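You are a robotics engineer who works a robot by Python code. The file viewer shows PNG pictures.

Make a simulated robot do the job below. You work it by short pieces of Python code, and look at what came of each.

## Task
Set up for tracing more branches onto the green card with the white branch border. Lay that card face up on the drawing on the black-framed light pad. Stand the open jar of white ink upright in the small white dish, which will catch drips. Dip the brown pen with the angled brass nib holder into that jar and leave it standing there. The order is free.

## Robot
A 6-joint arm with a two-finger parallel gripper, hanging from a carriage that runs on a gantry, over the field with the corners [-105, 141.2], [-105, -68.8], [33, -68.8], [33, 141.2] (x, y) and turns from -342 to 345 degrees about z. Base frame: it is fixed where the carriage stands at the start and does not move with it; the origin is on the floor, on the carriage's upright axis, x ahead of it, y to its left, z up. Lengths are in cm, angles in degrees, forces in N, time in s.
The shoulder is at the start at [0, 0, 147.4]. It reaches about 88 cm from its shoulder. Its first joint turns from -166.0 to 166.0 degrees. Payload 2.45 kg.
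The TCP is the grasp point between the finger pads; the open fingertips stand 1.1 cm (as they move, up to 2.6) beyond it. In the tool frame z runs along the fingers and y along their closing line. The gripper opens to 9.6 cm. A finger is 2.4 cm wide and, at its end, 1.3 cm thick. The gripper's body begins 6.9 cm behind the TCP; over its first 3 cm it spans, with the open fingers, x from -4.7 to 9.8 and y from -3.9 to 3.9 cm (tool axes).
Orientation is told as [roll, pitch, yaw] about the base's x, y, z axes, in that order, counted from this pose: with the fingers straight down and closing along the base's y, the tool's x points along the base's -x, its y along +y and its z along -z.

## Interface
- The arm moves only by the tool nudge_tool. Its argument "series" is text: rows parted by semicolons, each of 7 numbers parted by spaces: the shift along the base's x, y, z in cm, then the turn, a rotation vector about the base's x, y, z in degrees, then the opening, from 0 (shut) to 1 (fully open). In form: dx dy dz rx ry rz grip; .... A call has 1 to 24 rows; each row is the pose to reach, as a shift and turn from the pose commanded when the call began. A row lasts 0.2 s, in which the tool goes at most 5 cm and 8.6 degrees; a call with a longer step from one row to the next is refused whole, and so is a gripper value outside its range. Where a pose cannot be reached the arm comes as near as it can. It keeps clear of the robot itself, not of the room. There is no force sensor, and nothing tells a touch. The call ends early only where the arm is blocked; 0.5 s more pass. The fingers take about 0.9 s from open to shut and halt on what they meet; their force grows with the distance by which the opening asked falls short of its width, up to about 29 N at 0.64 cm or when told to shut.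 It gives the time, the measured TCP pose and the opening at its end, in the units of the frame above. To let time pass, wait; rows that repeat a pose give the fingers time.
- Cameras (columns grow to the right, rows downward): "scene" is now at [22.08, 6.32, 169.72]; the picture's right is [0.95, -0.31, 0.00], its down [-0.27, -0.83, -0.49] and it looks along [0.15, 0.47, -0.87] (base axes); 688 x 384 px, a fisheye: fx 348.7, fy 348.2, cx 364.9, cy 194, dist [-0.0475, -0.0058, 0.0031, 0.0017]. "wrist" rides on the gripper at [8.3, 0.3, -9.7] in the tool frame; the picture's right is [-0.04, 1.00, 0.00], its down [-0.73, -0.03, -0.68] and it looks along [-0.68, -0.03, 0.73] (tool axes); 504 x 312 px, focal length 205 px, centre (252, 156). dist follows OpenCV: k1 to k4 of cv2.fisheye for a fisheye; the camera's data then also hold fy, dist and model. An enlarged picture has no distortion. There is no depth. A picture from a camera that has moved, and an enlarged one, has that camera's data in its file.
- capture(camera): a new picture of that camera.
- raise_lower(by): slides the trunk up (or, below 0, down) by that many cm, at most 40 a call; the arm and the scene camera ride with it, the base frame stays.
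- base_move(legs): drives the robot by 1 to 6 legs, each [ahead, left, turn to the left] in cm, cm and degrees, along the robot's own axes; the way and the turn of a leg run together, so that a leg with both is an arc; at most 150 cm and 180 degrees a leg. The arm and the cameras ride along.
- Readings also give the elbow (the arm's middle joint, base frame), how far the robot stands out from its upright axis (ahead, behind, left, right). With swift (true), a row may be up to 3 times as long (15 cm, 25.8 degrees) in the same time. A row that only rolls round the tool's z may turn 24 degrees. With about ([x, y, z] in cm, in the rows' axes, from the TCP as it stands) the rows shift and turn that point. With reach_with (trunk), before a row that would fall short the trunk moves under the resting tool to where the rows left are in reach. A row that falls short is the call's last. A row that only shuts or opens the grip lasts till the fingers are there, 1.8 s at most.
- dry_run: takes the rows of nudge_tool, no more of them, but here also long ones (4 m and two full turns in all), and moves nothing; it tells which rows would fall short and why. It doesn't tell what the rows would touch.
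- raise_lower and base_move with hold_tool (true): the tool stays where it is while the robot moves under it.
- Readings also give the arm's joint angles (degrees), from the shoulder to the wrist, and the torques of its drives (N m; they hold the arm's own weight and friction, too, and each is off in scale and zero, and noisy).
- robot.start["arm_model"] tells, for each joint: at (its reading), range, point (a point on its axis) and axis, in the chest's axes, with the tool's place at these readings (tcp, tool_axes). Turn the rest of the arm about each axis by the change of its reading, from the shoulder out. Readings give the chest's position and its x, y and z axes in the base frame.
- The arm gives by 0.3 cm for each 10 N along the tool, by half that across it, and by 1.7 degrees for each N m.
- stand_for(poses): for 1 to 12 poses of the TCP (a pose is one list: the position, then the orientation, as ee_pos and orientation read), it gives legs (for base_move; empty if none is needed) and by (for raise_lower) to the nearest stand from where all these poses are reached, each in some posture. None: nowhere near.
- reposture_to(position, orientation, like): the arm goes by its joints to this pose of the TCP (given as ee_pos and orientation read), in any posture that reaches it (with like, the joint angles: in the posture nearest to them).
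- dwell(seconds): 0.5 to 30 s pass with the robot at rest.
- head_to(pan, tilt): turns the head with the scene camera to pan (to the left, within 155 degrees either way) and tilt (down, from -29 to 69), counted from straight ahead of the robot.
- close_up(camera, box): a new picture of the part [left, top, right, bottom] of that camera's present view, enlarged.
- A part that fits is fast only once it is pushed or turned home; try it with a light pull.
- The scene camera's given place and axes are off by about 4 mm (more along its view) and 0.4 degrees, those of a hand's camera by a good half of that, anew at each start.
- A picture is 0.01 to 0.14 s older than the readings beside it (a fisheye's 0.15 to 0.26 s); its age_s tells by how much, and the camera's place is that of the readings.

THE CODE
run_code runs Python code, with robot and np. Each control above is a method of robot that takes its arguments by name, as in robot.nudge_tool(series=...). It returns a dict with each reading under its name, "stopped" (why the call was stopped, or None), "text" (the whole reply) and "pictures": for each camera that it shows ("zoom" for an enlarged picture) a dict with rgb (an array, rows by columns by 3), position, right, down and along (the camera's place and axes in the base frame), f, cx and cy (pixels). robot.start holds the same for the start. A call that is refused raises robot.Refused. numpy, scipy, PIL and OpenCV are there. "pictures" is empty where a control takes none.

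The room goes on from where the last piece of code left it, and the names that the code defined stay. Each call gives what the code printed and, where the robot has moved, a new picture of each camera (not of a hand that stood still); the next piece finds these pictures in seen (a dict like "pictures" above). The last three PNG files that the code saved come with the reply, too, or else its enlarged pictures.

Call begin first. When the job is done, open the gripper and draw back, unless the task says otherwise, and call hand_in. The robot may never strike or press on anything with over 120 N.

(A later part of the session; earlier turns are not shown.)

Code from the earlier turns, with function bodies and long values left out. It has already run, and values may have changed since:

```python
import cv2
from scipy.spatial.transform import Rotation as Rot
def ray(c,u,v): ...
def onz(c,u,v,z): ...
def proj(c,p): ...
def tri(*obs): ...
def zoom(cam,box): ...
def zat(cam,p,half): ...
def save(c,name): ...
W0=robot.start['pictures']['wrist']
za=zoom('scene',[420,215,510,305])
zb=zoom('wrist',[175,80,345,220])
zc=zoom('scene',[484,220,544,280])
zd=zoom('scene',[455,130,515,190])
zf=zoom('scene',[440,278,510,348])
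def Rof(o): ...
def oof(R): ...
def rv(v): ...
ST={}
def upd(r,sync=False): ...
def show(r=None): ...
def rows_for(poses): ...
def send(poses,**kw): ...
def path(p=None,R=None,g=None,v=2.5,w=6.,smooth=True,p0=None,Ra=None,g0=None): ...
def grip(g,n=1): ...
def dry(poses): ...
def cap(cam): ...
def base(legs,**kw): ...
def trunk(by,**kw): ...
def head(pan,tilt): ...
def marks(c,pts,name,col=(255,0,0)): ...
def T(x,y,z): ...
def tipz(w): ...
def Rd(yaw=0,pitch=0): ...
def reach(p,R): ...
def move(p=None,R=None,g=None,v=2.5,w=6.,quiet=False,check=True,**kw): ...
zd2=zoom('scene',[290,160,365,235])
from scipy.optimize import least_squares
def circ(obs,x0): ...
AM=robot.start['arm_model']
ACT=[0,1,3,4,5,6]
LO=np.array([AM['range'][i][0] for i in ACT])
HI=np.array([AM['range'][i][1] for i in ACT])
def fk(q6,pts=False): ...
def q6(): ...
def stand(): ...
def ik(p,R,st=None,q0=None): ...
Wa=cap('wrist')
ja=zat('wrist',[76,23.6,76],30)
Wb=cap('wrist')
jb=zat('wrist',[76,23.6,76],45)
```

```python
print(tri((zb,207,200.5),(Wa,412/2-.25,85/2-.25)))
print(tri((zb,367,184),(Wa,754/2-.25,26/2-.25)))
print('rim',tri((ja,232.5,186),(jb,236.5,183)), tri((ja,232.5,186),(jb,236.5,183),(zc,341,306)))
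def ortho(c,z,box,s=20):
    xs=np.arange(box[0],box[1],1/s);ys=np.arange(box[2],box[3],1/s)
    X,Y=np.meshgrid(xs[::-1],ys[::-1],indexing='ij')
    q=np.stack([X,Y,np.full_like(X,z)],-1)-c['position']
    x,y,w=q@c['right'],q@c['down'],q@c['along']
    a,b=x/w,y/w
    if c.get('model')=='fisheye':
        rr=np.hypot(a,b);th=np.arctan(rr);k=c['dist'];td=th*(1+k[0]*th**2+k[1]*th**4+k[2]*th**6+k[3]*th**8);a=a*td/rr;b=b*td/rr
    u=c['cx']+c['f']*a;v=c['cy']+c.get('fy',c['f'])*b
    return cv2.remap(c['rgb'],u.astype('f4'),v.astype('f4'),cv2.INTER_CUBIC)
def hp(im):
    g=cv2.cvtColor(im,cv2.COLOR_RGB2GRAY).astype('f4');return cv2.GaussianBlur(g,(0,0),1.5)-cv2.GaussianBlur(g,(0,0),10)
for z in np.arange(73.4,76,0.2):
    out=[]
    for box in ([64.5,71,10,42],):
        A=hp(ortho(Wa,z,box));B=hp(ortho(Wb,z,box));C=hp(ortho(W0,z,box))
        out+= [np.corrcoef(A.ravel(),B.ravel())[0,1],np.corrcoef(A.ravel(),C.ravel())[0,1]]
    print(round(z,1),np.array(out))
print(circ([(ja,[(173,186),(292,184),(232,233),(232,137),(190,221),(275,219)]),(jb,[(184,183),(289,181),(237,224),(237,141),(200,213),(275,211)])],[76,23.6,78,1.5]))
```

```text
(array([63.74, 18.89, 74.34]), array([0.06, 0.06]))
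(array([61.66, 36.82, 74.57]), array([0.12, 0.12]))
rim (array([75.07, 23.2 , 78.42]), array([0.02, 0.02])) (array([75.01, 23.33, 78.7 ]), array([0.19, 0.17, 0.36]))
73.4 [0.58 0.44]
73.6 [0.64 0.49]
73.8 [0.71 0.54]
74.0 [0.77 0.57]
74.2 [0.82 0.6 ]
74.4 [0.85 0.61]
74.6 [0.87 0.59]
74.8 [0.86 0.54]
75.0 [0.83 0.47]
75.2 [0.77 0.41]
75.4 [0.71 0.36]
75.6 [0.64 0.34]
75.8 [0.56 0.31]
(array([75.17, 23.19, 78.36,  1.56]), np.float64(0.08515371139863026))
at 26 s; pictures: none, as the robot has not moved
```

```python
def onx(c,u,v,x):
    o,d=ray(c,u,v);return o+d*(x-o[0])/d[0]
for v in (47,60,97,112,125): print(v,onx(ja,234,v,73.3))
print(onz(ja,168,150,77.2),onz(ja,299,150,77.2))
print(onz(jb,178,150,77.2),onz(jb,296,150,77.2))
for y in (-1,1):
    for x in (-1.2,1.2): print(x,y,proj(Wb,T(x,y*4.78,1.1)))
move([72,30,92],Rd(0,0))
move([79,51,90],Rd(40,0))
Wc=cap('wrist');da=zat('wrist',[83.8,55.8,76],45)
move([80.5,53,86],Rd(40,0))
Wd=cap('wrist');db=zat('wrist',[83.8,55.8,76],55)
save(da,'da.png');save(db,'db.png')
```

```text
47 [73.3  23.26 74.57]
60 [73.3  23.27 75.23]
97 [73.3  23.3  76.97]
112 [73.3  23.3  77.64]
125 [73.3  23.31 78.2 ]
[74.76 21.47 77.2 ] [74.9  24.94 77.2 ]
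[74.76 21.49 77.2 ] [74.9  24.98 77.2 ]
-1.2 -1 [184.68 154.31]
1.2 -1 [174.58 126.06]
-1.2 1 [321.15 150.29]
1.2 1 [328.54 120.91]
t 27.5 p [72.15, 29.97, 92.09] o [-0.1, -0.1, 0.0] w 9.56 stop None
   q [13.5, 19.4, 0.0, 90.7, -0.1, -110.0, -13.3] tq [0.38, 14.5, 0.28, 6.36, 0.0, -0.19, -0.06] base [28.4, 40.18, 0.1] chest z 139.38
t 30.4 p [79.17, 51.15, 90.07] o [-0.2, 0.3, 39.9] w 9.56 stop None
   q [-11.8, 31.0, 0.0, 68.1, -0.3, -99.2, -27.9] tq [0.16, 17.2, 0.14, 7.13, 0.0, -0.16, -0.02] base [28.4, 40.18, 0.1] chest z 139.38
t 31.5 p [80.73, 52.88, 85.95] o [-0.2, 0.4, 39.8] w 9.56 stop None
   q [-13.5, 35.7, 0.0, 52.6, -0.3, -88.4, -26.0] tq [0.24, 18.56, 0.43, 6.69, 0.02, -0.13, -0.1] base [28.4, 40.18, 0.1] chest z 139.38
at 32 s; pictures: scene, wrist, da.png, db.png
```

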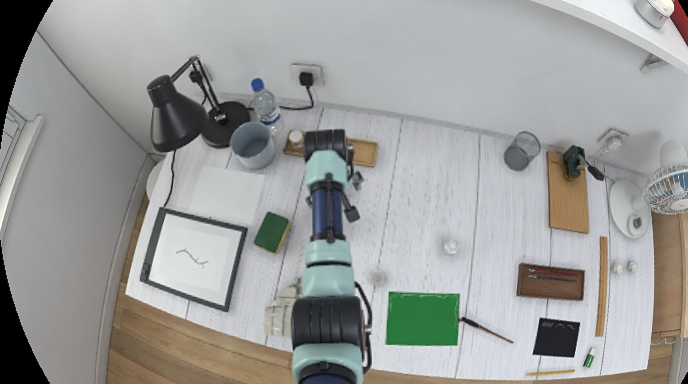

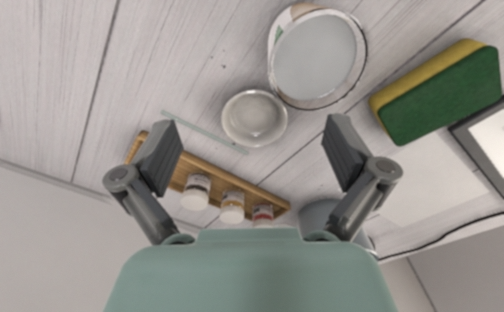

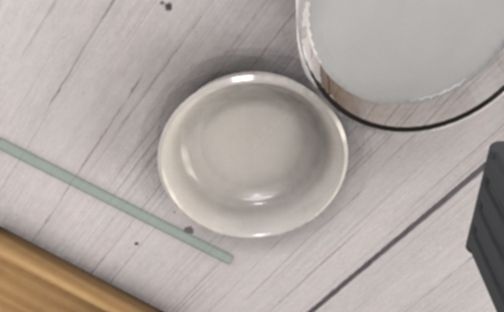

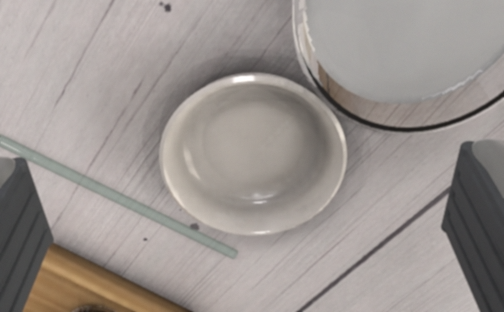

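```python
move([80.5,53,92],Rd(40,0))
pa=[(158,158),(349,150),(246,72),(257,237),(184,99),(320,98),(185,213),(322,210)]
pb=[(160,155),(347,150),(246,73),(258,234),(186,100),(318,99),(187,211),(321,208)]
print(circ([(da,pa),(db,pb)],[84,56,76.5,3.5]))
pc=[(245,245),(465,243),(355,144),(375,345),(280,319),(440,306),(278,171),(432,171)]
print(circ([(da,pa),(db,pb),(zd2,pc)],[84,56,76.5,3.5]))
for z in (76,76.3,76.6,77):
    for c,p in ((da,pa),(db,pb),(zd2,pc)):
        P=np.array([onz(c,*q,z)[:2] for q in p]);s=least_squares(lambda x:np.linalg.norm(P-x[:2],axis=1)-x[2],[84,56,3.5]);print(z,s.x,np.abs(s.fun).max().round(2))
print('spot',onz(da,169,6,74.5),onz(db,168,8,74.5),onz(zd2,511,358,74.5),onz(zd,374,471,74.5))
print('spot2',onz(da,188,230,74.5),onz(db,194,227,74.5),onz(zd2,372,118,74.5),onz(zd,457,314,74.5))
print('floor',onz(da,251,140,74.9),onz(db,251,139,74.9),onz(db,203,139,74.9),onz(db,299,139,74.9))
```

```text
t 32.8 p [80.56, 52.98, 92.03] o [-0.2, 0.2, 39.8] w 9.56 stop None
   q [-13.5, 34.8, 0.0, 65.4, -0.3, -100.2, -26.1] tq [-0.18, 18.94, 0.3, 6.44, -0.02, -0.15, -0.08] base [28.4, 40.18, 0.1] chest z 139.37
(array([84.25, 56.19, 75.59,  3.79]), np.float64(0.10929176361862458))
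(array([84.48, 56.19, 75.51,  3.76]), np.float64(0.5981831811159259))
76 [84.07 56.01  3.72] 0.07
76 [84.01 56.04  3.72] 0.06
76 [84.71 56.01  3.63] 0.09
76.3 [83.93 55.89  3.67] 0.07
76.3 [83.86 55.92  3.66] 0.06
76.3 [84.59 55.95  3.61] 0.09
76.6 [83.78 55.76  3.62] 0.07
76.6 [83.7  55.8   3.61] 0.06
76.6 [84.47 55.9   3.6 ] 0.09
77 [83.59 55.59  3.56] 0.07
77 [83.5  55.63  3.53] 0.06
77 [84.32 55.82  3.58] 0.09
spot [81.56 50.23 74.5 ] [81.48 50.27 74.5 ] [82.18 50.34 74.5 ] [81.89 50.84 74.5 ]
spot2 [89.35 56.56 74.5 ] [89.29 56.61 74.5 ] [89.95 56.69 74.5 ] [89.64 57.23 74.5 ]
floor [83.84 55.77 74.9 ] [83.71 55.71 74.9 ] [84.91 54.15 74.9 ] [82.51 57.28 74.9 ]
at 33 s; pictures: scene, wrist
```

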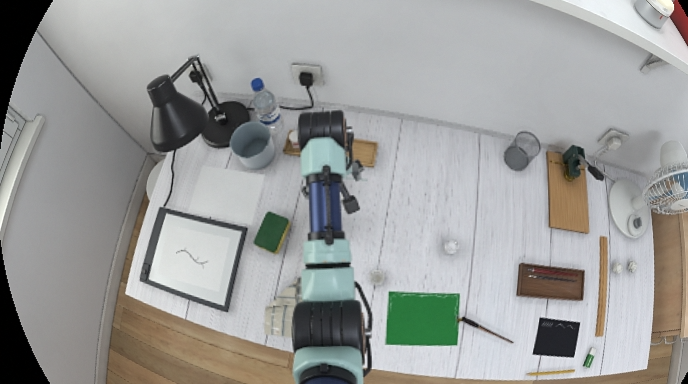

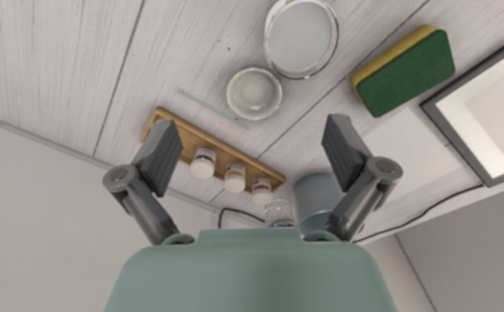

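```python
move([72,38,93],Rd(0,0))
base([[-16,-10,0]])
VIEWS=[]
def view():
    c=cap('wrist');VIEWS.append(dict(c=c,p=ST['p'].copy(),R=ST['R'].copy()));return c
cands=[([52,27.5,87],Rd(0,0)),([57,27.5,90],Rd(0,25)),([57,22,88],Rd(85,0)),([57,28,86],Rd(85,25)),([57,33,88],Rd(-90,0)),([57,27,86],Rd(-90,25)),([61,31,88],Rd(-140,10))]
for p,R in cands: print(p,ik(p,R))
```

```text
t 35.0 p [72.04, 38.03, 93.12] o [-0.2, -0.1, -0.1] w 9.56 stop None
   q [3.1, 18.0, 0.0, 94.8, -0.2, -112.6, -3.0] tq [-0.74, 13.39, 0.47, 6.68, -0.12, -0.21, -0.01] base [28.4, 40.18, 0.1] chest z 139.38
t 36.7 p [56.18, 28.11, 93.05] o [-0.3, 0.0, 0.0] w 9.56 stop None
   q [3.1, 18.0, 0.0, 94.7, -0.3, -112.7, -3.1] tq [-0.24, 14.06, 0.34, 6.64, -0.01, -0.13, -0.03] base [12.41, 29.84, 0.1] chest z 139.48
[52, 27.5, 87] (array([   4.3,    9.2,   95.2,    0. , -104.4,   -4.2]), 0.0, 'elbow', array([ 21.7,  29.7, 105.1]), 'wrist', array([ 52. ,  27.5, 109.2]))
[57, 27.5, 90] (array([   3.2,   36.6,   53.4,   -1.5, -115. ,   -3.4]), 0.66, 'elbow', array([ 36.5,  29.1, 113.2]), 'wrist', array([ 66.8,  27.5, 109.6]))
[57, 22, 88] (array([  10.8,   18.8,   83.7,    0. , -102.5,  -95.7]), 0.0, 'elbow', array([ 27.1,  27.6, 107.1]), 'wrist', array([ 57. ,  22. , 110.2]))
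[57, 28, 86] (array([ -8.6,  19.6,  74.9, -24.6, -99.8, -79.4]), 0.0, 'elbow', array([ 27.6,  32.7, 107.3]), 'wrist', array([ 57.8,  37.3, 106.1]))
[57, 33, 88] (array([  -3.2,   17.6,   85.5,    0. , -103.1,   93.3]), 0.0, 'elbow', array([ 26.6,  31.2, 106.8]), 'wrist', array([ 57. ,  33. , 110.2]))
[57, 27, 86] (array([  16.1,   20.4,   73.7,   24.4, -100.4,   77.1]), 0.0, 'elbow', array([ 27.6,  26.1, 107.6]), 'wrist', array([ 57. ,  17.6, 106.1]))
[61, 31, 88] (array([  2.5,  19.3,  82.4,   6.7, -94.2, 138.6]), 0.0, 'elbow', array([ 27.6,  29.8, 107.3]), 'wrist', array([ 58.1,  28.5, 109.8]))
at 37 s; pictures: scene, wrist
```

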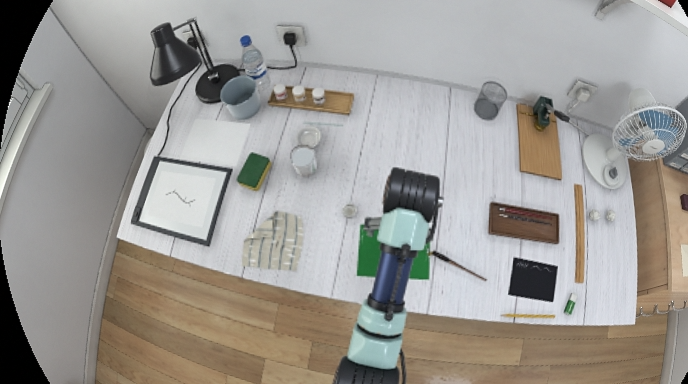

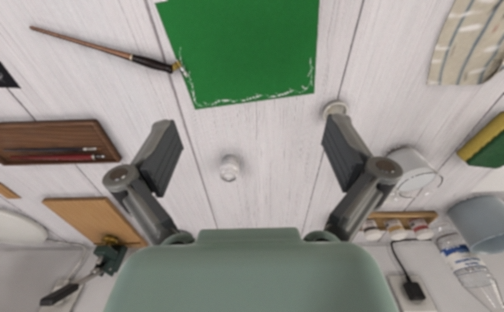

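```python
view()
cands=[([57,27.5,87],Rd(0,22)),([52,27.5,87],Rd(0,0)),([57,22,88],Rd(85,0)),([57,28,86],Rd(85,25)),([55,27,88],Rd(0,5)),([57,33,88],Rd(-90,0)),([57,27,86],Rd(-90,25)),([61,31,88],Rd(-140,10)),([57,30,88],Rd(-70,0))]
for p,R in cands:
    move(p,R,w=7,quiet=True);robot.dwell(seconds=0.5);upd(robot.dwell(seconds=0.5));view()
show()
ims=[v['c']['rgb'] for v in VIEWS[:9]]
save(np.vstack([np.hstack(ims[i:i+3]) for i in (0,3,6)]),'views.png')
```

```text
t 68.6 p [56.95, 30.03, 87.97] o [0.2, 0.0, -70.1] w 9.56 stop None
   q [0.7, 17.4, 0.0, 85.9, -0.1, -103.1, 69.4] tq [-0.01, 13.95, 0.21, 6.89, -0.02, -0.09, -0.09] base [12.37, 29.81, 0.1] chest z 139.48
at 69 s; pictures: scene, wrist, views.png
```

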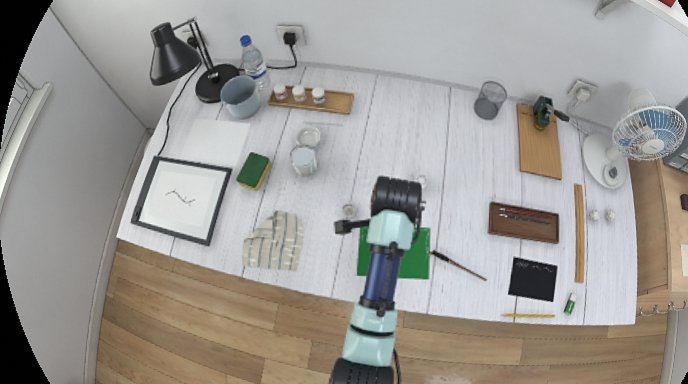

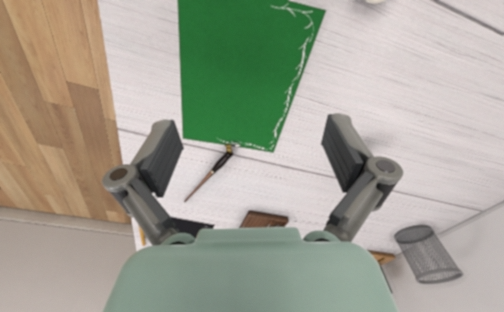

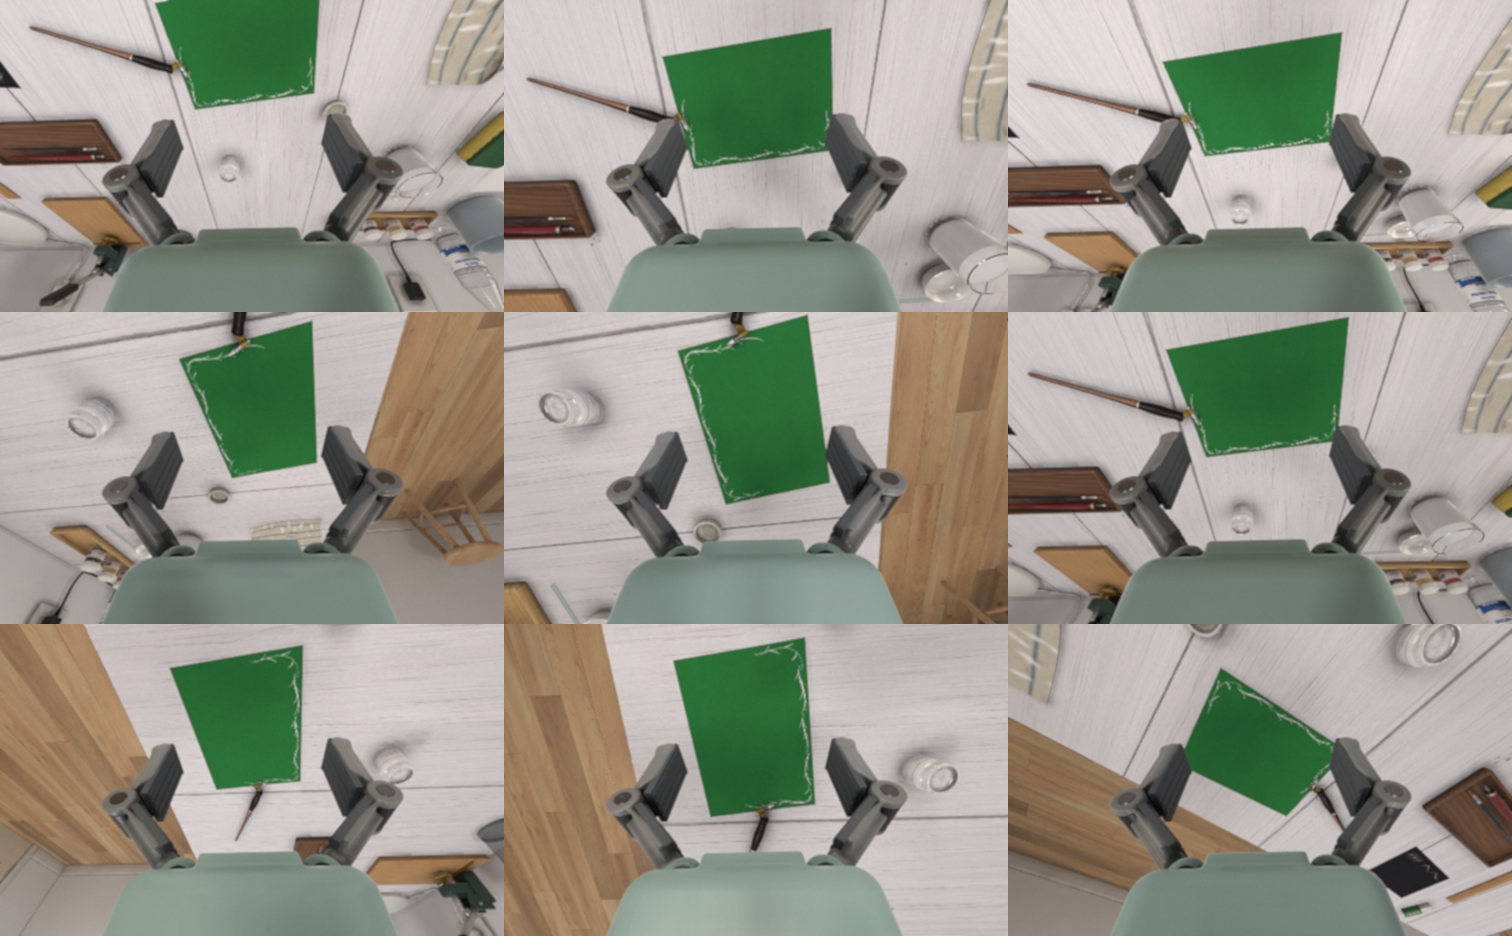

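```python
from scipy.ndimage import map_coordinates
def cardc(x):
    cx,cy,cz,yaw,w,h=x[:6];A=rv([0,0,yaw])
    return [np.array([cx,cy,cz])+A@np.array([a*w/2,b*h/2,0]) for a,b in ((-1,-1),(1,-1),(1,1),(-1,1))]
def corr(c,off):
    B=np.array([c['right'],c['down'],c['along']]).T
    U,_,Vt=np.linalg.svd(B);B=U@Vt
    B2=B@rv(off[3:6]);d=dict(c);d['position']=c['position']+B@off[:3];d['right'],d['down'],d['along']=B2.T
    return d
def edgepts(c,cs,rng=9):
    im=c['rgb'].astype('f4');G=im[...,0];out=[];cen=proj(c,np.mean(cs,0))
    H,W=G.shape
    for e in range(4):
        a,b=proj(c,cs[e]),proj(c,cs[(e+1)%4]);t=(b-a)/np.linalg.norm(b-a);n=np.array([-t[1],t[0]])
        if n@(a-cen)<0:n=-n
        for s in np.linspace(.08,.92,25):
            p=proj(c,cs[e]+(cs[(e+1)%4]-cs[e])*s);ss=np.arange(-rng,rng,.1);P=p+ss[:,None]*n
            if P.min()<1 or P[:,0].max()>W-2 or P[:,1].max()>H-2: continue
            g=map_coordinates(G,[P[:,1],P[:,0]],order=1);gg=map_coordinates(im[...,1],[P[:,1],P[:,0]],order=1)
            hi=g[-10:].mean();lo=g.min()
            if hi<150 or lo>70 or gg[g.argmin()]-lo<40: continue
            th=(hi+lo)/2;k=np.where(g<th)[0].max()
            if k>len(g)-25 or k<25: continue
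            out.append((e,P[k]+0.05*n))
    return out
x=np.array([56.3,27.4,74.5,6,12.7,17.8,0,0,0,0,0,0.])
for it in range(3):
    E=[edgepts(corr(v['c'],x[6:]),cardc(x),9 if it==0 else 6) for v in VIEWS]
    def res(x):
        cs=cardc(x);o=[]
        for v,ee in zip(VIEWS,E):
            c=corr(v['c'],x[6:]);pc=[proj(c,k) for k in cs]
            for e,p in ee:
                a,b=pc[e],pc[(e+1)%4];t=(b-a)/np.linalg.norm(b-a);o.append(t[0]*(p-a)[1]-t[1]*(p-a)[0])
        return np.r_[o,x[6:9]/0.25*2,x[9:]/0.25*2]
    s=least_squares(res,x,loss='soft_l1');x=s.x;print(x,np.std(s.fun[:-6]),len(s.fun))
WOFF=x[6:].copy();CARD=x[:6].copy()
c=corr(VIEWS[-1]['c'],WOFF)
for y in (-1,1):
    for xx in (-1.2,1.2): print(xx,y,proj(c,T(xx,y*4.78,1.1)))
print('obs (183.3,147.3),(173.3,119.8),(321.3,142.3),(329.8,114.3)')
print(np.array(cardc(CARD)))
```

```text
[56.36 27.28 75.11  6.1  13.11 17.66  0.01  0.23  0.24 -0.41  0.3   0.35] 0.5837697673727432 772
[56.37 27.27 75.13  6.06 13.1  17.63  0.06  0.25  0.31 -0.36  0.2   0.34] 0.4177305268940024 796
[56.37 27.27 75.12  6.06 13.09 17.62  0.06  0.25  0.32 -0.37  0.2   0.34] 0.4201542748261844 791
-1.2 -1 [183.13 147.47]
1.2 -1 [172.51 117.73]
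-1.2 1 [322.5  142.76]
1.2 1 [330.3  111.83]
obs (183.3,147.3),(173.3,119.8),(321.3,142.3),(329.8,114.3)
[[50.79 17.82 75.12]
 [63.81 19.2  75.12]
 [61.95 36.72 75.12]
 [48.93 35.34 75.12]]
at 69 s; pictures: none, as the robot has not moved
```

```python
def W(c): return corr(c,WOFF)
ZT=75.05
print('jar',circ([(W(ja),[(173,186),(292,184),(232,233),(232,137),(190,221),(275,219)]),(W(jb),[(184,183),(289,181),(237,224),(237,141),(200,213),(275,211)])],[76,23.6,78,1.5]))
print('jar rim tri',tri((W(ja),232.5,186),(W(jb),236.5,183),(W(VIEWS[3]['c']),86,112),(W(VIEWS[4]['c']),556-504,406-312),(W(VIEWS[7]['c']),941-504,777-624)))
for v in (47,60,97,112,125): print(v,onx(W(ja),234,v,73.6))
for z in (76.7,77,77.3):
    for c,p in ((W(da),pa),(W(db),pb),(zd2,pc)):
        P=np.array([onz(c,*q,z)[:2] for q in p]);s=least_squares(lambda x:np.linalg.norm(P-x[:2],axis=1)-x[2],[84,56,3.5]);print(z,s.x,np.abs(s.fun).max().round(2))
print('spot',onz(W(da),169,6,ZT),onz(W(db),168,8,ZT),onz(zd2,511,358,ZT),onz(zd,374,471,ZT))
print('spot2',onz(W(da),188,230,ZT),onz(W(db),194,227,ZT),onz(zd2,372,118,ZT),onz(zd,457,314,ZT))
print('floor',onz(W(da),251,140,ZT+.4),onz(W(db),251,139,ZT+.4))
move([57,20,88],Rd(0,0),w=7)
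move([55,14,84],Rd(0,18),w=7)
pA=zat('wrist',[56.5,18,75.5],35);save(pA,'pA.png')
pB=zat('wrist',[55,11,75.5],110);save(pB,'pB.png')
```

```text
jar (array([76.26, 23.28, 77.72,  1.63]), np.float64(0.06619781312054585))
jar rim tri (array([75.21, 23.26, 78.52]), array([0.27, 0.22, 0.32, 0.26, 0.03]))
47 [73.6  23.45 75.03]
60 [73.6  23.46 75.66]
97 [73.6  23.47 77.37]
112 [73.6  23.47 78.01]
125 [73.6  23.47 78.56]
76.7 [84.07 56.22  3.62] 0.08
76.7 [83.98 56.21  3.6 ] 0.07
76.7 [84.43 55.88  3.59] 0.09
77 [83.93 56.09  3.57] 0.08
77 [83.82 56.09  3.54] 0.07
77 [84.32 55.82  3.58] 0.09
77.3 [83.78 55.96  3.52] 0.08
77.3 [83.67 55.96  3.48] 0.07
77.3 [84.2  55.77  3.56] 0.09
spot [81.67 50.63 75.05] [81.58 50.67 75.05] [81.99 50.27 75.05] [81.54 50.59 75.05]
spot2 [89.34 56.83 75.05] [89.23 56.85 75.05] [89.7  56.59 75.05] [89.25 56.94 75.05]
floor [83.93 56.05 75.45] [83.77 55.97 75.45]
t 71.7 p [56.96, 20.01, 88.12] o [0.4, -0.1, 0.0] w 9.56 stop None
   q [13.5, 19.6, 0.0, 82.7, 0.3, -102.2, -13.2] tq [-0.2, 14.27, 0.41, 7.0, -0.09, -0.14, -0.01] base [12.37, 29.81, 0.1] chest z 139.48
t 73.2 p [55.07, 13.79, 84.15] o [0.0, 18.1, -0.2] w 9.56 stop None
   q [18.7, 32.7, 0.0, 51.9, -5.7, -101.8, -18.6] tq [-0.76, 17.87, 0.06, 6.08, -0.23, -0.37, -0.02] base [12.37, 29.81, 0.1] chest z 139.48
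at 73 s; pictures: scene, wrist, pA.png, pB.png
```

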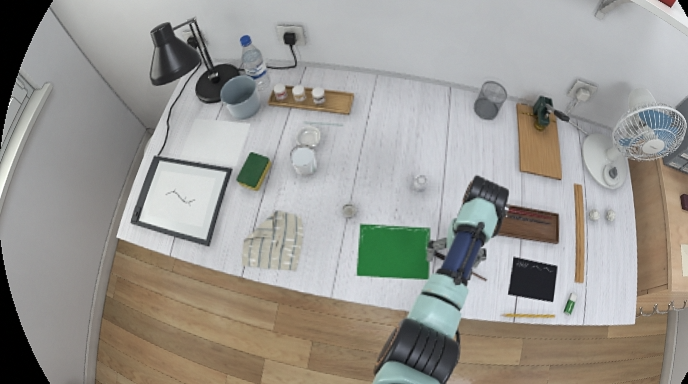

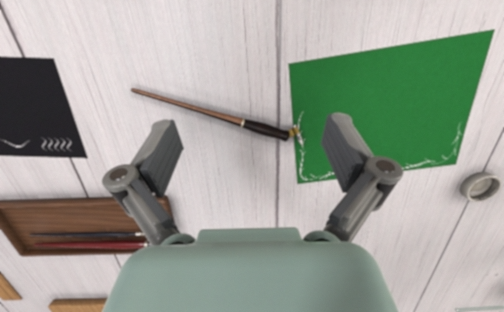

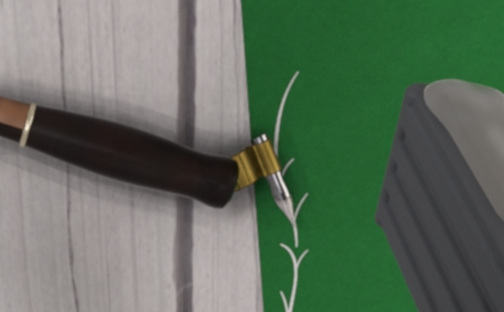

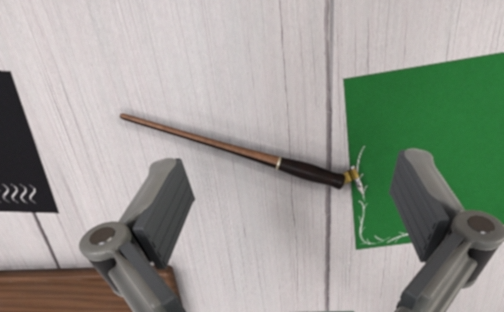

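```python
for n,q in dict(ring=(28,125),gend=(232,183),ntail=(260,137),ntip=(296,222),barrel=(266,158),g1=(232,158),g2=(220,207),m1=(112,123),m2=(100,172),r1=(35,103),r2=(22,146)).items(): print(n,onz(W(pA),*q,75.6))
for n,q in dict(tail=(121,116),ring=(279,163),gend=(343,181)).items(): print(n,onz(W(pB),*q,75.6))
print('tip',tri((W(pA),296,222),(za,379,476)),'ntail',tri((W(pA),260,137),(za,337,517)),'ring',tri((W(pA),28,125),(za,385,647)),'tail',tri((W(pB),121,116),(zf,327,600)),'corner',tri((W(pB),344,78),(za,212,584)))
move([58,24,91],Rd(0,0))
base([[17,10,0]])
move([73,23.4,85],Rd(0,0),g=0.75)
jc=zat('wrist',[75.35,23.4,77],60);save(jc,'jc.png')
```

```text
ring [56.04 12.96 75.6 ]
gend [57.62 17.61 75.6 ]
ntail [56.54 18.21 75.6 ]
ntip [58.66 19.15 75.6 ]
barrel [57.04 18.37 75.6 ]
g1 [57.01 17.59 75.6 ]
g2 [58.2  17.35 75.6 ]
m1 [56.07 14.86 75.6 ]
m2 [57.22 14.56 75.6 ]
r1 [55.54 13.15 75.6 ]
r2 [56.52 12.79 75.6 ]
tail [52.37  2.68 75.6 ]
ring [56.03 13.   75.6 ]
gend [57.57 17.57 75.6 ]
tip (array([60.66, 20.25, 70.99]), array([0.1, 0.1])) ntail (array([57.74, 18.99, 72.  ]), array([0.12, 0.12])) ring (array([55.42, 13.14, 77.45]), array([0.11, 0.11])) tail (array([52.31,  2.48, 75.16]), array([0.11, 0.11])) corner (array([50.76, 17.76, 74.41]), array([0.14, 0.14]))
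t 75.0 p [57.97, 24.06, 90.92] o [-0.3, 0.1, 0.0] w 9.56 stop None
   q [8.1, 20.8, 0.0, 86.6, -0.2, -107.5, -8.1] tq [0.3, 15.18, 0.22, 6.33, 0.05, -0.16, -0.11] base [12.37, 29.81, 0.1] chest z 139.48
t 76.8 p [74.97, 33.76, 91.12] o [-0.3, 0.1, -0.1] w 9.56 stop None
   q [8.2, 20.8, 0.0, 86.6, -0.2, -107.5, -8.1] tq [0.02, 14.8, 0.28, 6.97, 0.03, -0.08, -0.1] base [29.37, 40.29, 0.3] chest z 139.46
t 78.9 p [73.03, 23.48, 84.98] o [0.1, -0.1, 0.0] w 7.22 stop None
   q [21.3, 21.0, 0.0, 74.7, 0.1, -95.8, -21.2] tq [-0.26, 14.99, 0.17, 7.08, -0.08, -0.15, -0.05] base [29.41, 40.32, 0.3] chest z 139.46
at 79 s; pictures: scene, wrist, jc.png
```

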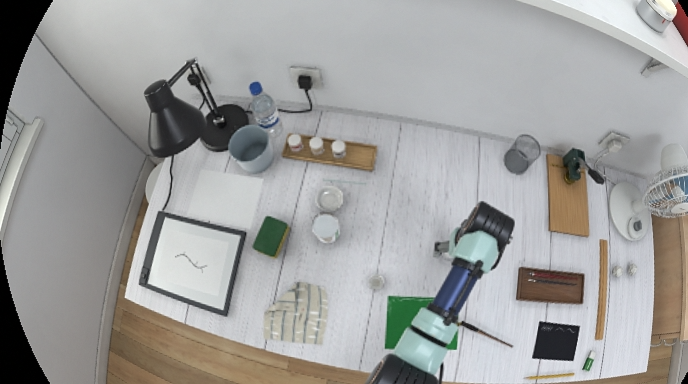

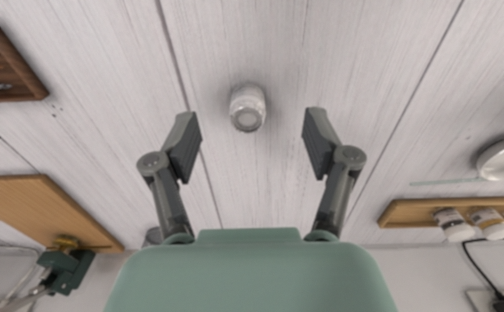

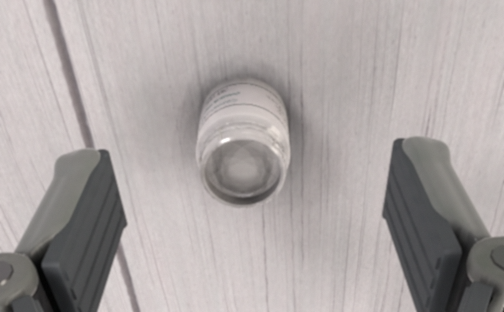

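```python
def overlay(c,curves,sc=2):
    im=cv2.resize(c['rgb'],None,fx=sc,fy=sc,interpolation=cv2.INTER_CUBIC)
    cols=[(255,0,0),(0,160,255),(255,200,0),(0,200,0),(255,0,255)]
    for k,cu in enumerate(curves):
        for p in cu:
            u,v=(proj(c,p)+.5)*sc-.5
            if abs(u)<1e4 and abs(v)<1e4: cv2.circle(im,(int(round(u)),int(round(v))),1,cols[k%5],-1)
    return im
def ring(x,y,z,r,n=36): return [np.array([x+r*np.cos(a),y+r*np.sin(a),z]) for a in np.linspace(0,2*np.pi,n,endpoint=False)]
pj=[(200,172),(285,170),(243,206),(243,137),(213,197),(273,196)]
for z in (78.6,78.9,79.2):
    for c,p in ((W(ja),[(173,186),(292,184),(232,233),(232,137),(190,221),(275,219)]),(W(jb),[(184,183),(289,181),(237,224),(237,141),(200,213),(275,211)]),(W(jc),pj)):
        P=np.array([onz(c,*q,z)[:2] for q in p]);s=least_squares(lambda x:np.linalg.norm(P-x[:2],axis=1)-x[2],[75,23,1.5]);print(z,s.x,np.abs(s.fun).max().round(2))
def jarm(x,y,z0=ZT): return [ring(x,y,z0+.1,1.75),ring(x,y,z0+2.7,1.75),ring(x,y,z0+3.85,1.5)]
save(np.vstack([overlay(W(jc),jarm(75.3,23.4)),overlay(W(ja),jarm(75.3,23.4))]),'o.png')
```

```text
78.6 [75.53 23.32  1.57] 0.05
78.6 [75.49 23.34  1.53] 0.05
78.6 [75.62 23.21  1.48] 0.04
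78.9 [75.29 23.34  1.55] 0.05
78.9 [75.22 23.35  1.5 ] 0.05
78.9 [75.42 23.23  1.45] 0.04
79.2 [75.04 23.35  1.52] 0.05
79.2 [74.96 23.37  1.47] 0.05
79.2 [75.23 23.24  1.42] 0.04
at 79 s; pictures: o.png
```

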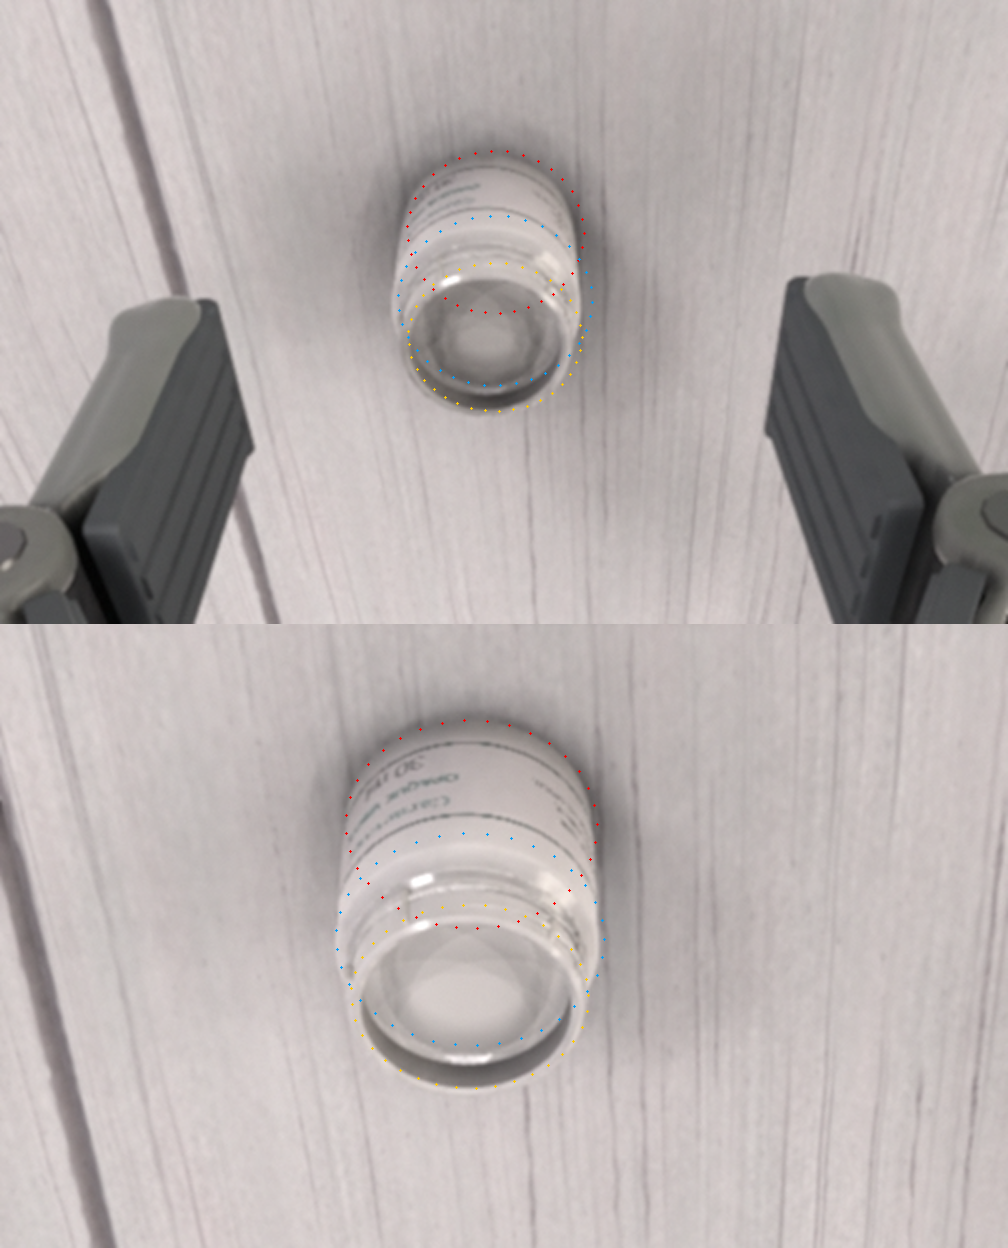

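```python
def fix(p,R=None,n=2,tol=0.06):
    # correct the commanded pose so that the measured pose gets to p,R (free air only)
    p=np.array(p,float)
    for i in range(n):
        e=p-ST['p'];eR=np.eye(3) if R is None else R@ST['R'].T
        if np.linalg.norm(e)<tol and Rot.from_matrix(eR).magnitude()<0.005: break
        assert np.linalg.norm(e)<0.8
        send([(ST['cp']+e,eR@ST['cR'],ST['g'])]*2)
    show()
move([75.4,23.25,84],Rd(0,0),g=0.58)
fix([75.4,23.25,84],Rd(0,0))
move(ST['cp']+[0,0,-4.6],v=1.0)
jd=zat('wrist',[75.35,23.4,77],70)
save(overlay(W(jd),jarm(75.4,23.25)),'o.png')
```

```text
t 79.8 p [75.36, 23.28, 84.05] o [0.1, -0.1, 0.0] w 5.59 stop None
   q [20.5, 25.7, 0.0, 65.7, 0.1, -91.4, -20.4] tq [-0.2, 15.88, 0.28, 6.97, 0.01, -0.12, -0.1] base [29.41, 40.32, 0.3] chest z 139.45
t 81.1 p [75.44, 23.03, 83.93] o [0.1, -0.1, 0.0] w 5.59 stop None
   q [20.8, 25.7, 0.0, 65.5, 0.1, -91.3, -20.7] tq [-0.34, 16.28, 0.23, 6.51, -0.07, -0.11, -0.06] base [29.41, 40.32, 0.3] chest z 139.46
t 82.9 p [75.43, 23.05, 79.46] o [0.1, -0.1, 0.0] w 5.59 stop None
   q [20.8, 27.6, 0.0, 53.8, 0.1, -81.4, -20.7] tq [-0.29, 16.0, 0.23, 6.89, -0.05, -0.24, -0.04] base [29.41, 40.32, 0.3] chest z 139.46
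at 83 s; pictures: scene, wrist, o.png
```

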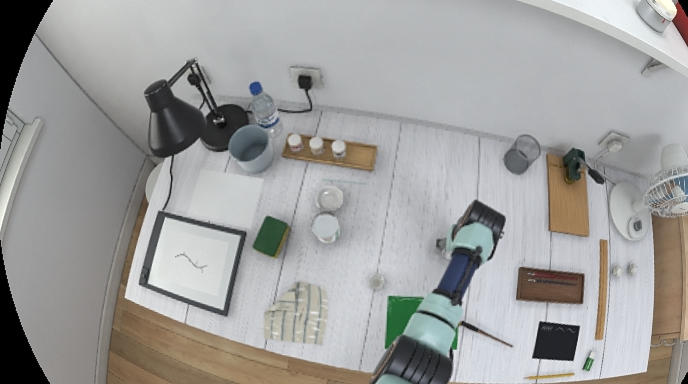

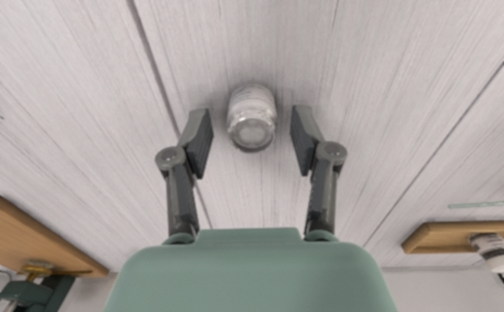

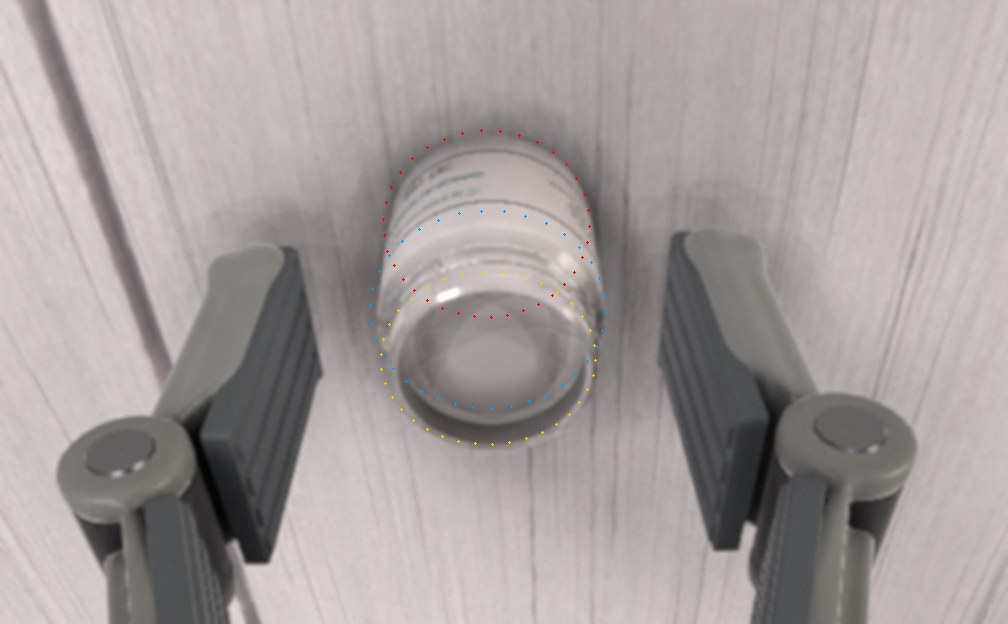

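```python
move(ST['cp']+[0,0.06,-0.05],v=1)
grip(0.42,2)
grip(0.30,3)
JG=ST['cp'].copy()
je=zat('wrist',[75.35,23.4,77],70)
move(ST['cp']+[0,0,3],v=0.8)
jf=zoom('wrist',[182,50,322,190])
save(np.vstack([overlay(W(je),jarm(75.4,23.25)),overlay(W(jf),jarm(75.4,23.25,ZT+3))]),'o.png')
```

```text
t 83.4 p [75.36, 23.27, 79.28] o [0.1, -0.1, 0.0] w 5.59 stop None
   q [20.7, 27.5, 0.0, 53.7, 0.1, -81.2, -20.6] tq [-0.22, 16.76, 0.31, 6.54, -0.05, -0.1, -0.06] base [29.41, 40.32, 0.3] chest z 139.45
t 84.8 p [75.39, 23.33, 79.38] o [0.0, 0.3, -0.1] w 3.98 stop None
   q [20.6, 27.8, 0.0, 53.4, -0.1, -81.5, -20.5] tq [-0.21, 16.32, 0.2, 6.58, -0.04, -0.13, -0.08] base [29.41, 40.32, 0.3] chest z 139.46
t 86.2 p [75.39, 23.33, 79.38] o [0.0, 0.3, -0.1] w 3.24 stop None
   q [20.6, 27.8, 0.0, 53.4, -0.1, -81.5, -20.5] tq [-0.07, 16.47, 0.13, 6.55, -0.02, -0.12, -0.06] base [29.41, 40.32, 0.3] chest z 139.46
t 88.1 p [75.51, 23.33, 82.45] o [0.0, 0.2, -0.1] w 3.76 stop None
   q [20.6, 26.3, 0.0, 61.6, -0.1, -88.0, -20.5] tq [-0.26, 16.24, 0.25, 6.77, -0.06, -0.17, -0.07] base [29.41, 40.32, 0.3] chest z 139.46
at 88 s; pictures: scene, wrist, o.png
```

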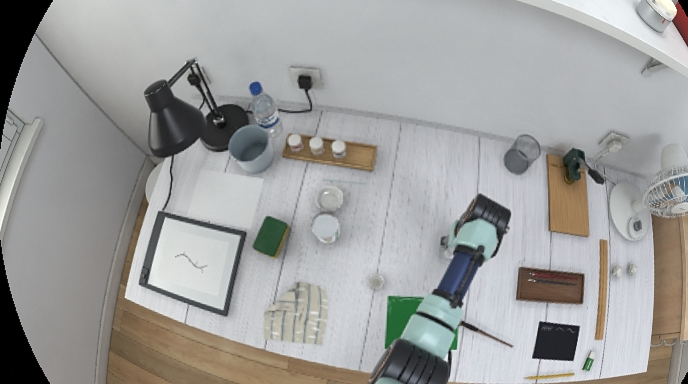

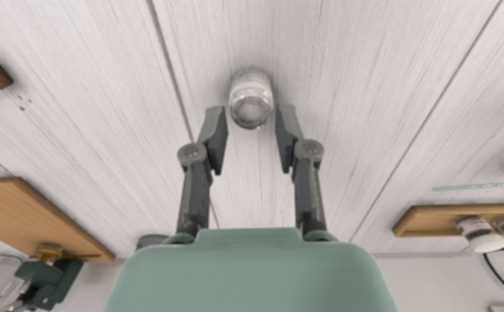

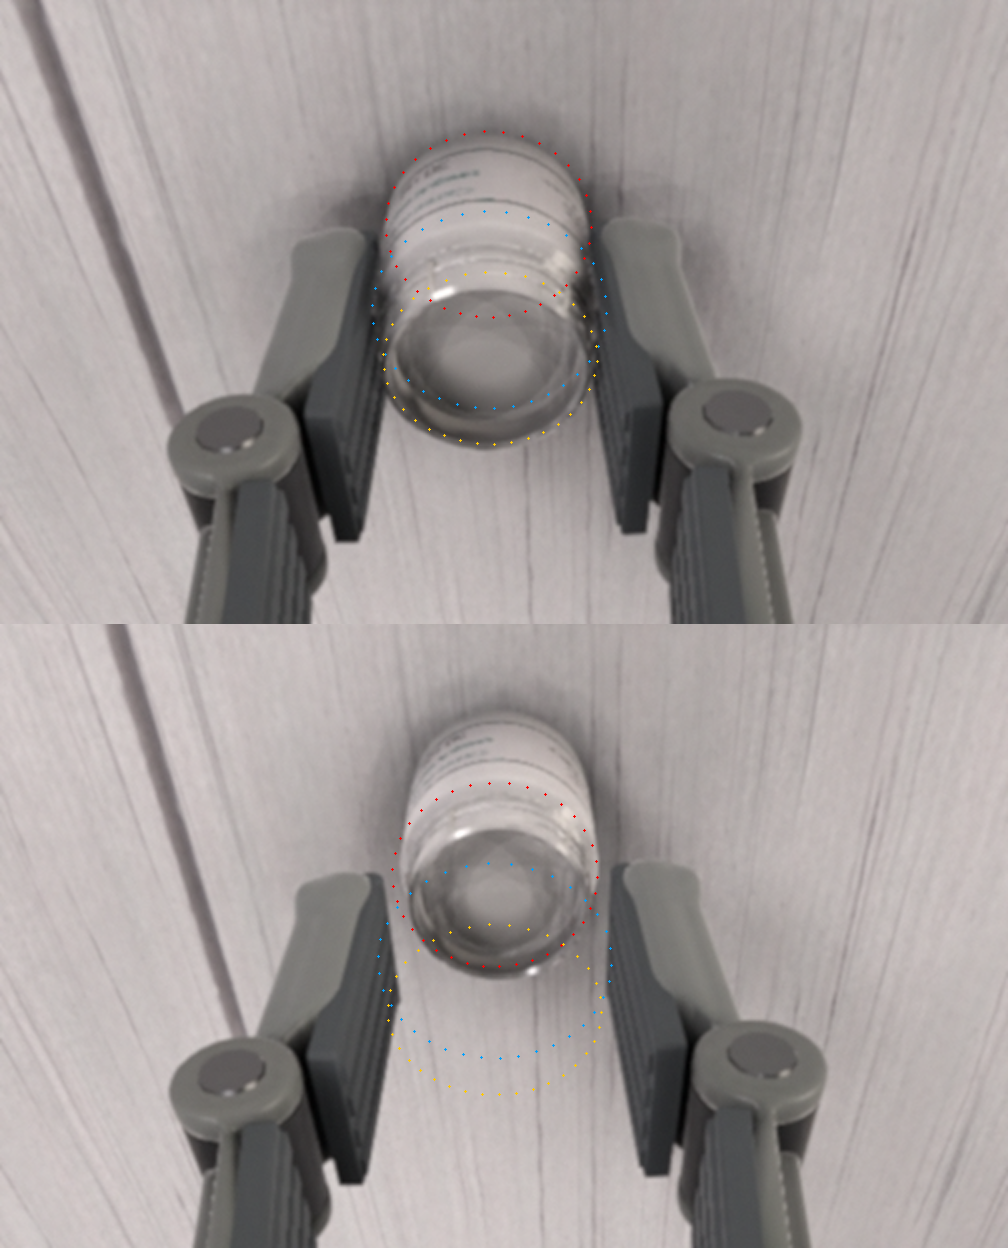

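```python
print(ST['r']['text']);print(ST['g'])
print(rows_for(path(ST['cp']+[0,0,3],v=0.8)))
r=robot.dwell(seconds=1);print(r['grip_width'])
jg=zoom('wrist',[182,40,322,180])
save(np.vstack([overlay(W(jg),jarm(75.4,23.25))]),'o.png')
```

```text
t: 88.1
ee_pos: [75.51, 23.33, 82.45]
orientation: [0.0, 0.2, -0.1]
grip_width: 3.76
joint angles: [20.6, 26.3, 0.0, 61.6, -0.1, -88.0, -20.5]
joint torques: [-0.26, 16.24, 0.25, 6.77, -0.06, -0.17, -0.07]
elbow: [47.45, 33.77, 109.27]
joints allow a turn about the tool's z of: [190.0, -150.0]
trunk travel left (down, up): [-34.8, 25.4]
robot x, y, heading: [29.41, 40.32, 0.3]
stands out: [50.9, 9.4, 12.0, 22.1]
chest position: [29.46, 40.44, 139.46]
chest axes: [[1.0, 0.001, 0.0], [-0.001, 1.0, 0.0], [0.0, 0.0, 1.0]]
head pan, tilt: [9.9, 68.7]
0.3
0.000 0.000 0.222 0.000 0.000 0.000 0.300; 0.000 0.000 0.833 0.000 0.000 0.000 0.300; 0.000 0.000 1.500 0.000 0.000 0.000 0.300; 0.000 0.000 2.167 0.000 0.000 0.000 0.300; 0.000 0.000 2.778 0.000 0.000 0.000 0.300; 0.000 0.000 3.000 0.000 0.000 0.000 0.300
2.85
at 89 s; pictures: scene, wrist, o.png
```

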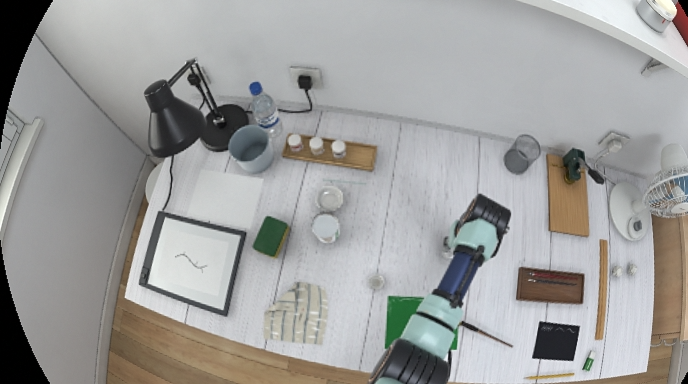

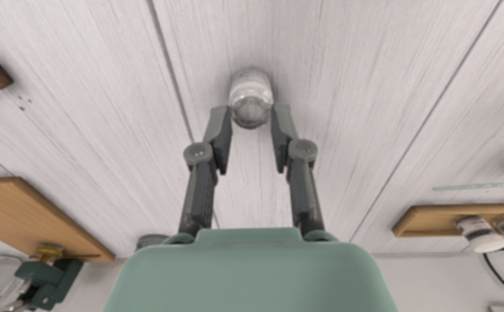

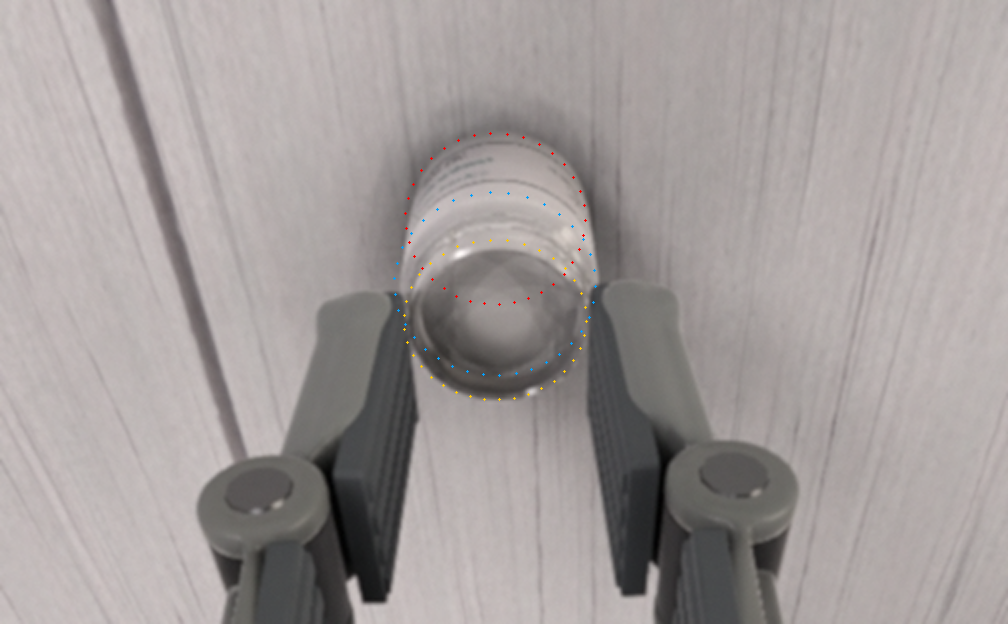

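```python
move(ST['cp']+[0,0,3],v=1.5)
def one(gs):
    send([(ST['cp'],ST['cR'],g) for g in gs]);w=ST['w'];t=ST['r']['t'];r=robot.dwell(seconds=1.5);print(gs,'asked',round(gs[-1]*9.6,2),'end',w,'t',t,'later',r['grip_width'])
one([0.3]);one([0.42]);one([0.38,0.34,0.30,0.3,0.3]);one([0.3]);one([0.29]);one([0.36]);one([0.38]);one([0.58])
```

```text
t 90.5 p [75.3, 23.16, 85.38] o [0.0, 0.2, -0.1] w 2.85 stop None
   q [20.7, 25.5, 0.0, 68.5, -0.1, -94.2, -20.6] tq [-0.29, 16.61, 0.05, 6.42, -0.02, -0.07, -0.1] base [29.41, 40.32, 0.3] chest z 139.45
[0.3] asked 2.88 end 2.85 t 90.7 later 2.85
[0.42] asked 4.03 end 4.04 t 92.8 later 4.04
[0.38, 0.34, 0.3, 0.3, 0.3] asked 2.88 end 2.86 t 95.7 later 2.86
[0.3] asked 2.88 end 2.86 t 97.5 later 2.86
[0.29] asked 2.78 end 2.76 t 99.9 later 2.76
[0.36] asked 3.46 end 3.45 t 102.0 later 3.45
[0.38] asked 3.65 end 3.59 t 104.4 later 3.59
[0.58] asked 5.57 end 5.61 t 106.5 later 5.61
at 108 s; pictures: scene, wrist
```

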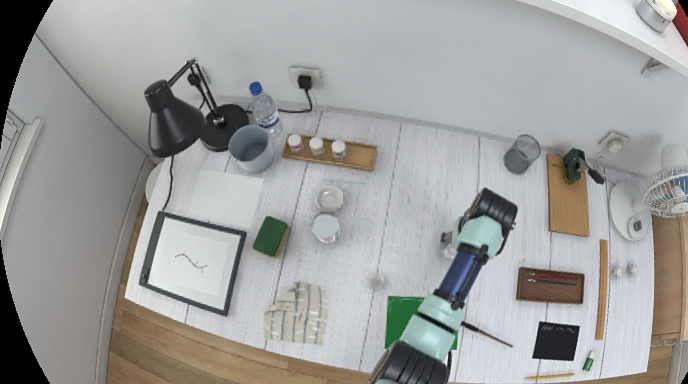

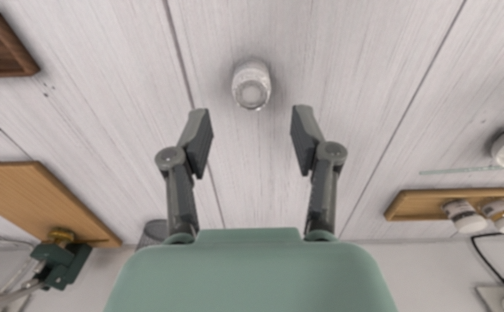

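```python
def grip(g):
    ok=send([(ST['cp'],ST['cR'],g)]*2);show();return ok
move(JG,v=1.2)
grip(0.40)
grip(0.0)
je=zoom('wrist',[182,50,322,190])
move(ST['cp']+[0,0,1.0],v=0.4)
jf=zoom('wrist',[182,50,322,190])
save(np.vstack([overlay(W(je),jarm(75.4,23.25)),overlay(W(jf),jarm(75.4,23.25,ZT+1))]),'o.png')
```

```text
t 109.8 p [75.54, 23.25, 79.36] o [0.0, 0.3, -0.1] w 5.61 stop None
   q [20.6, 27.7, 0.0, 53.5, -0.1, -81.5, -20.5] tq [-0.26, 15.92, 0.12, 6.75, -0.02, -0.2, -0.1] base [29.41, 40.32, 0.3] chest z 139.46
t 110.5 p [75.53, 23.25, 79.36] o [0.0, 0.3, -0.1] w 3.8 stop None
   q [20.6, 27.7, 0.0, 53.5, -0.1, -81.5, -20.5] tq [-0.26, 16.51, 0.28, 6.48, -0.05, -0.11, -0.08] base [29.41, 40.32, 0.3] chest z 139.46
t 111.5 p [75.53, 23.26, 79.36] o [0.0, 0.3, -0.1] w 3.25 stop None
   q [20.6, 27.7, 0.0, 53.5, -0.1, -81.5, -20.5] tq [-0.29, 16.44, 0.16, 6.42, -0.01, -0.16, -0.06] base [29.41, 40.32, 0.3] chest z 139.46
t 112.6 p [75.46, 23.28, 80.23] o [0.0, 0.3, -0.1] w 3.25 stop None
   q [20.6, 27.1, 0.0, 56.2, -0.1, -83.6, -20.5] tq [-0.18, 16.39, 0.23, 6.9, -0.03, -0.17, -0.09] base [29.41, 40.32, 0.3] chest z 139.45
at 113 s; pictures: scene, wrist, o.png
```

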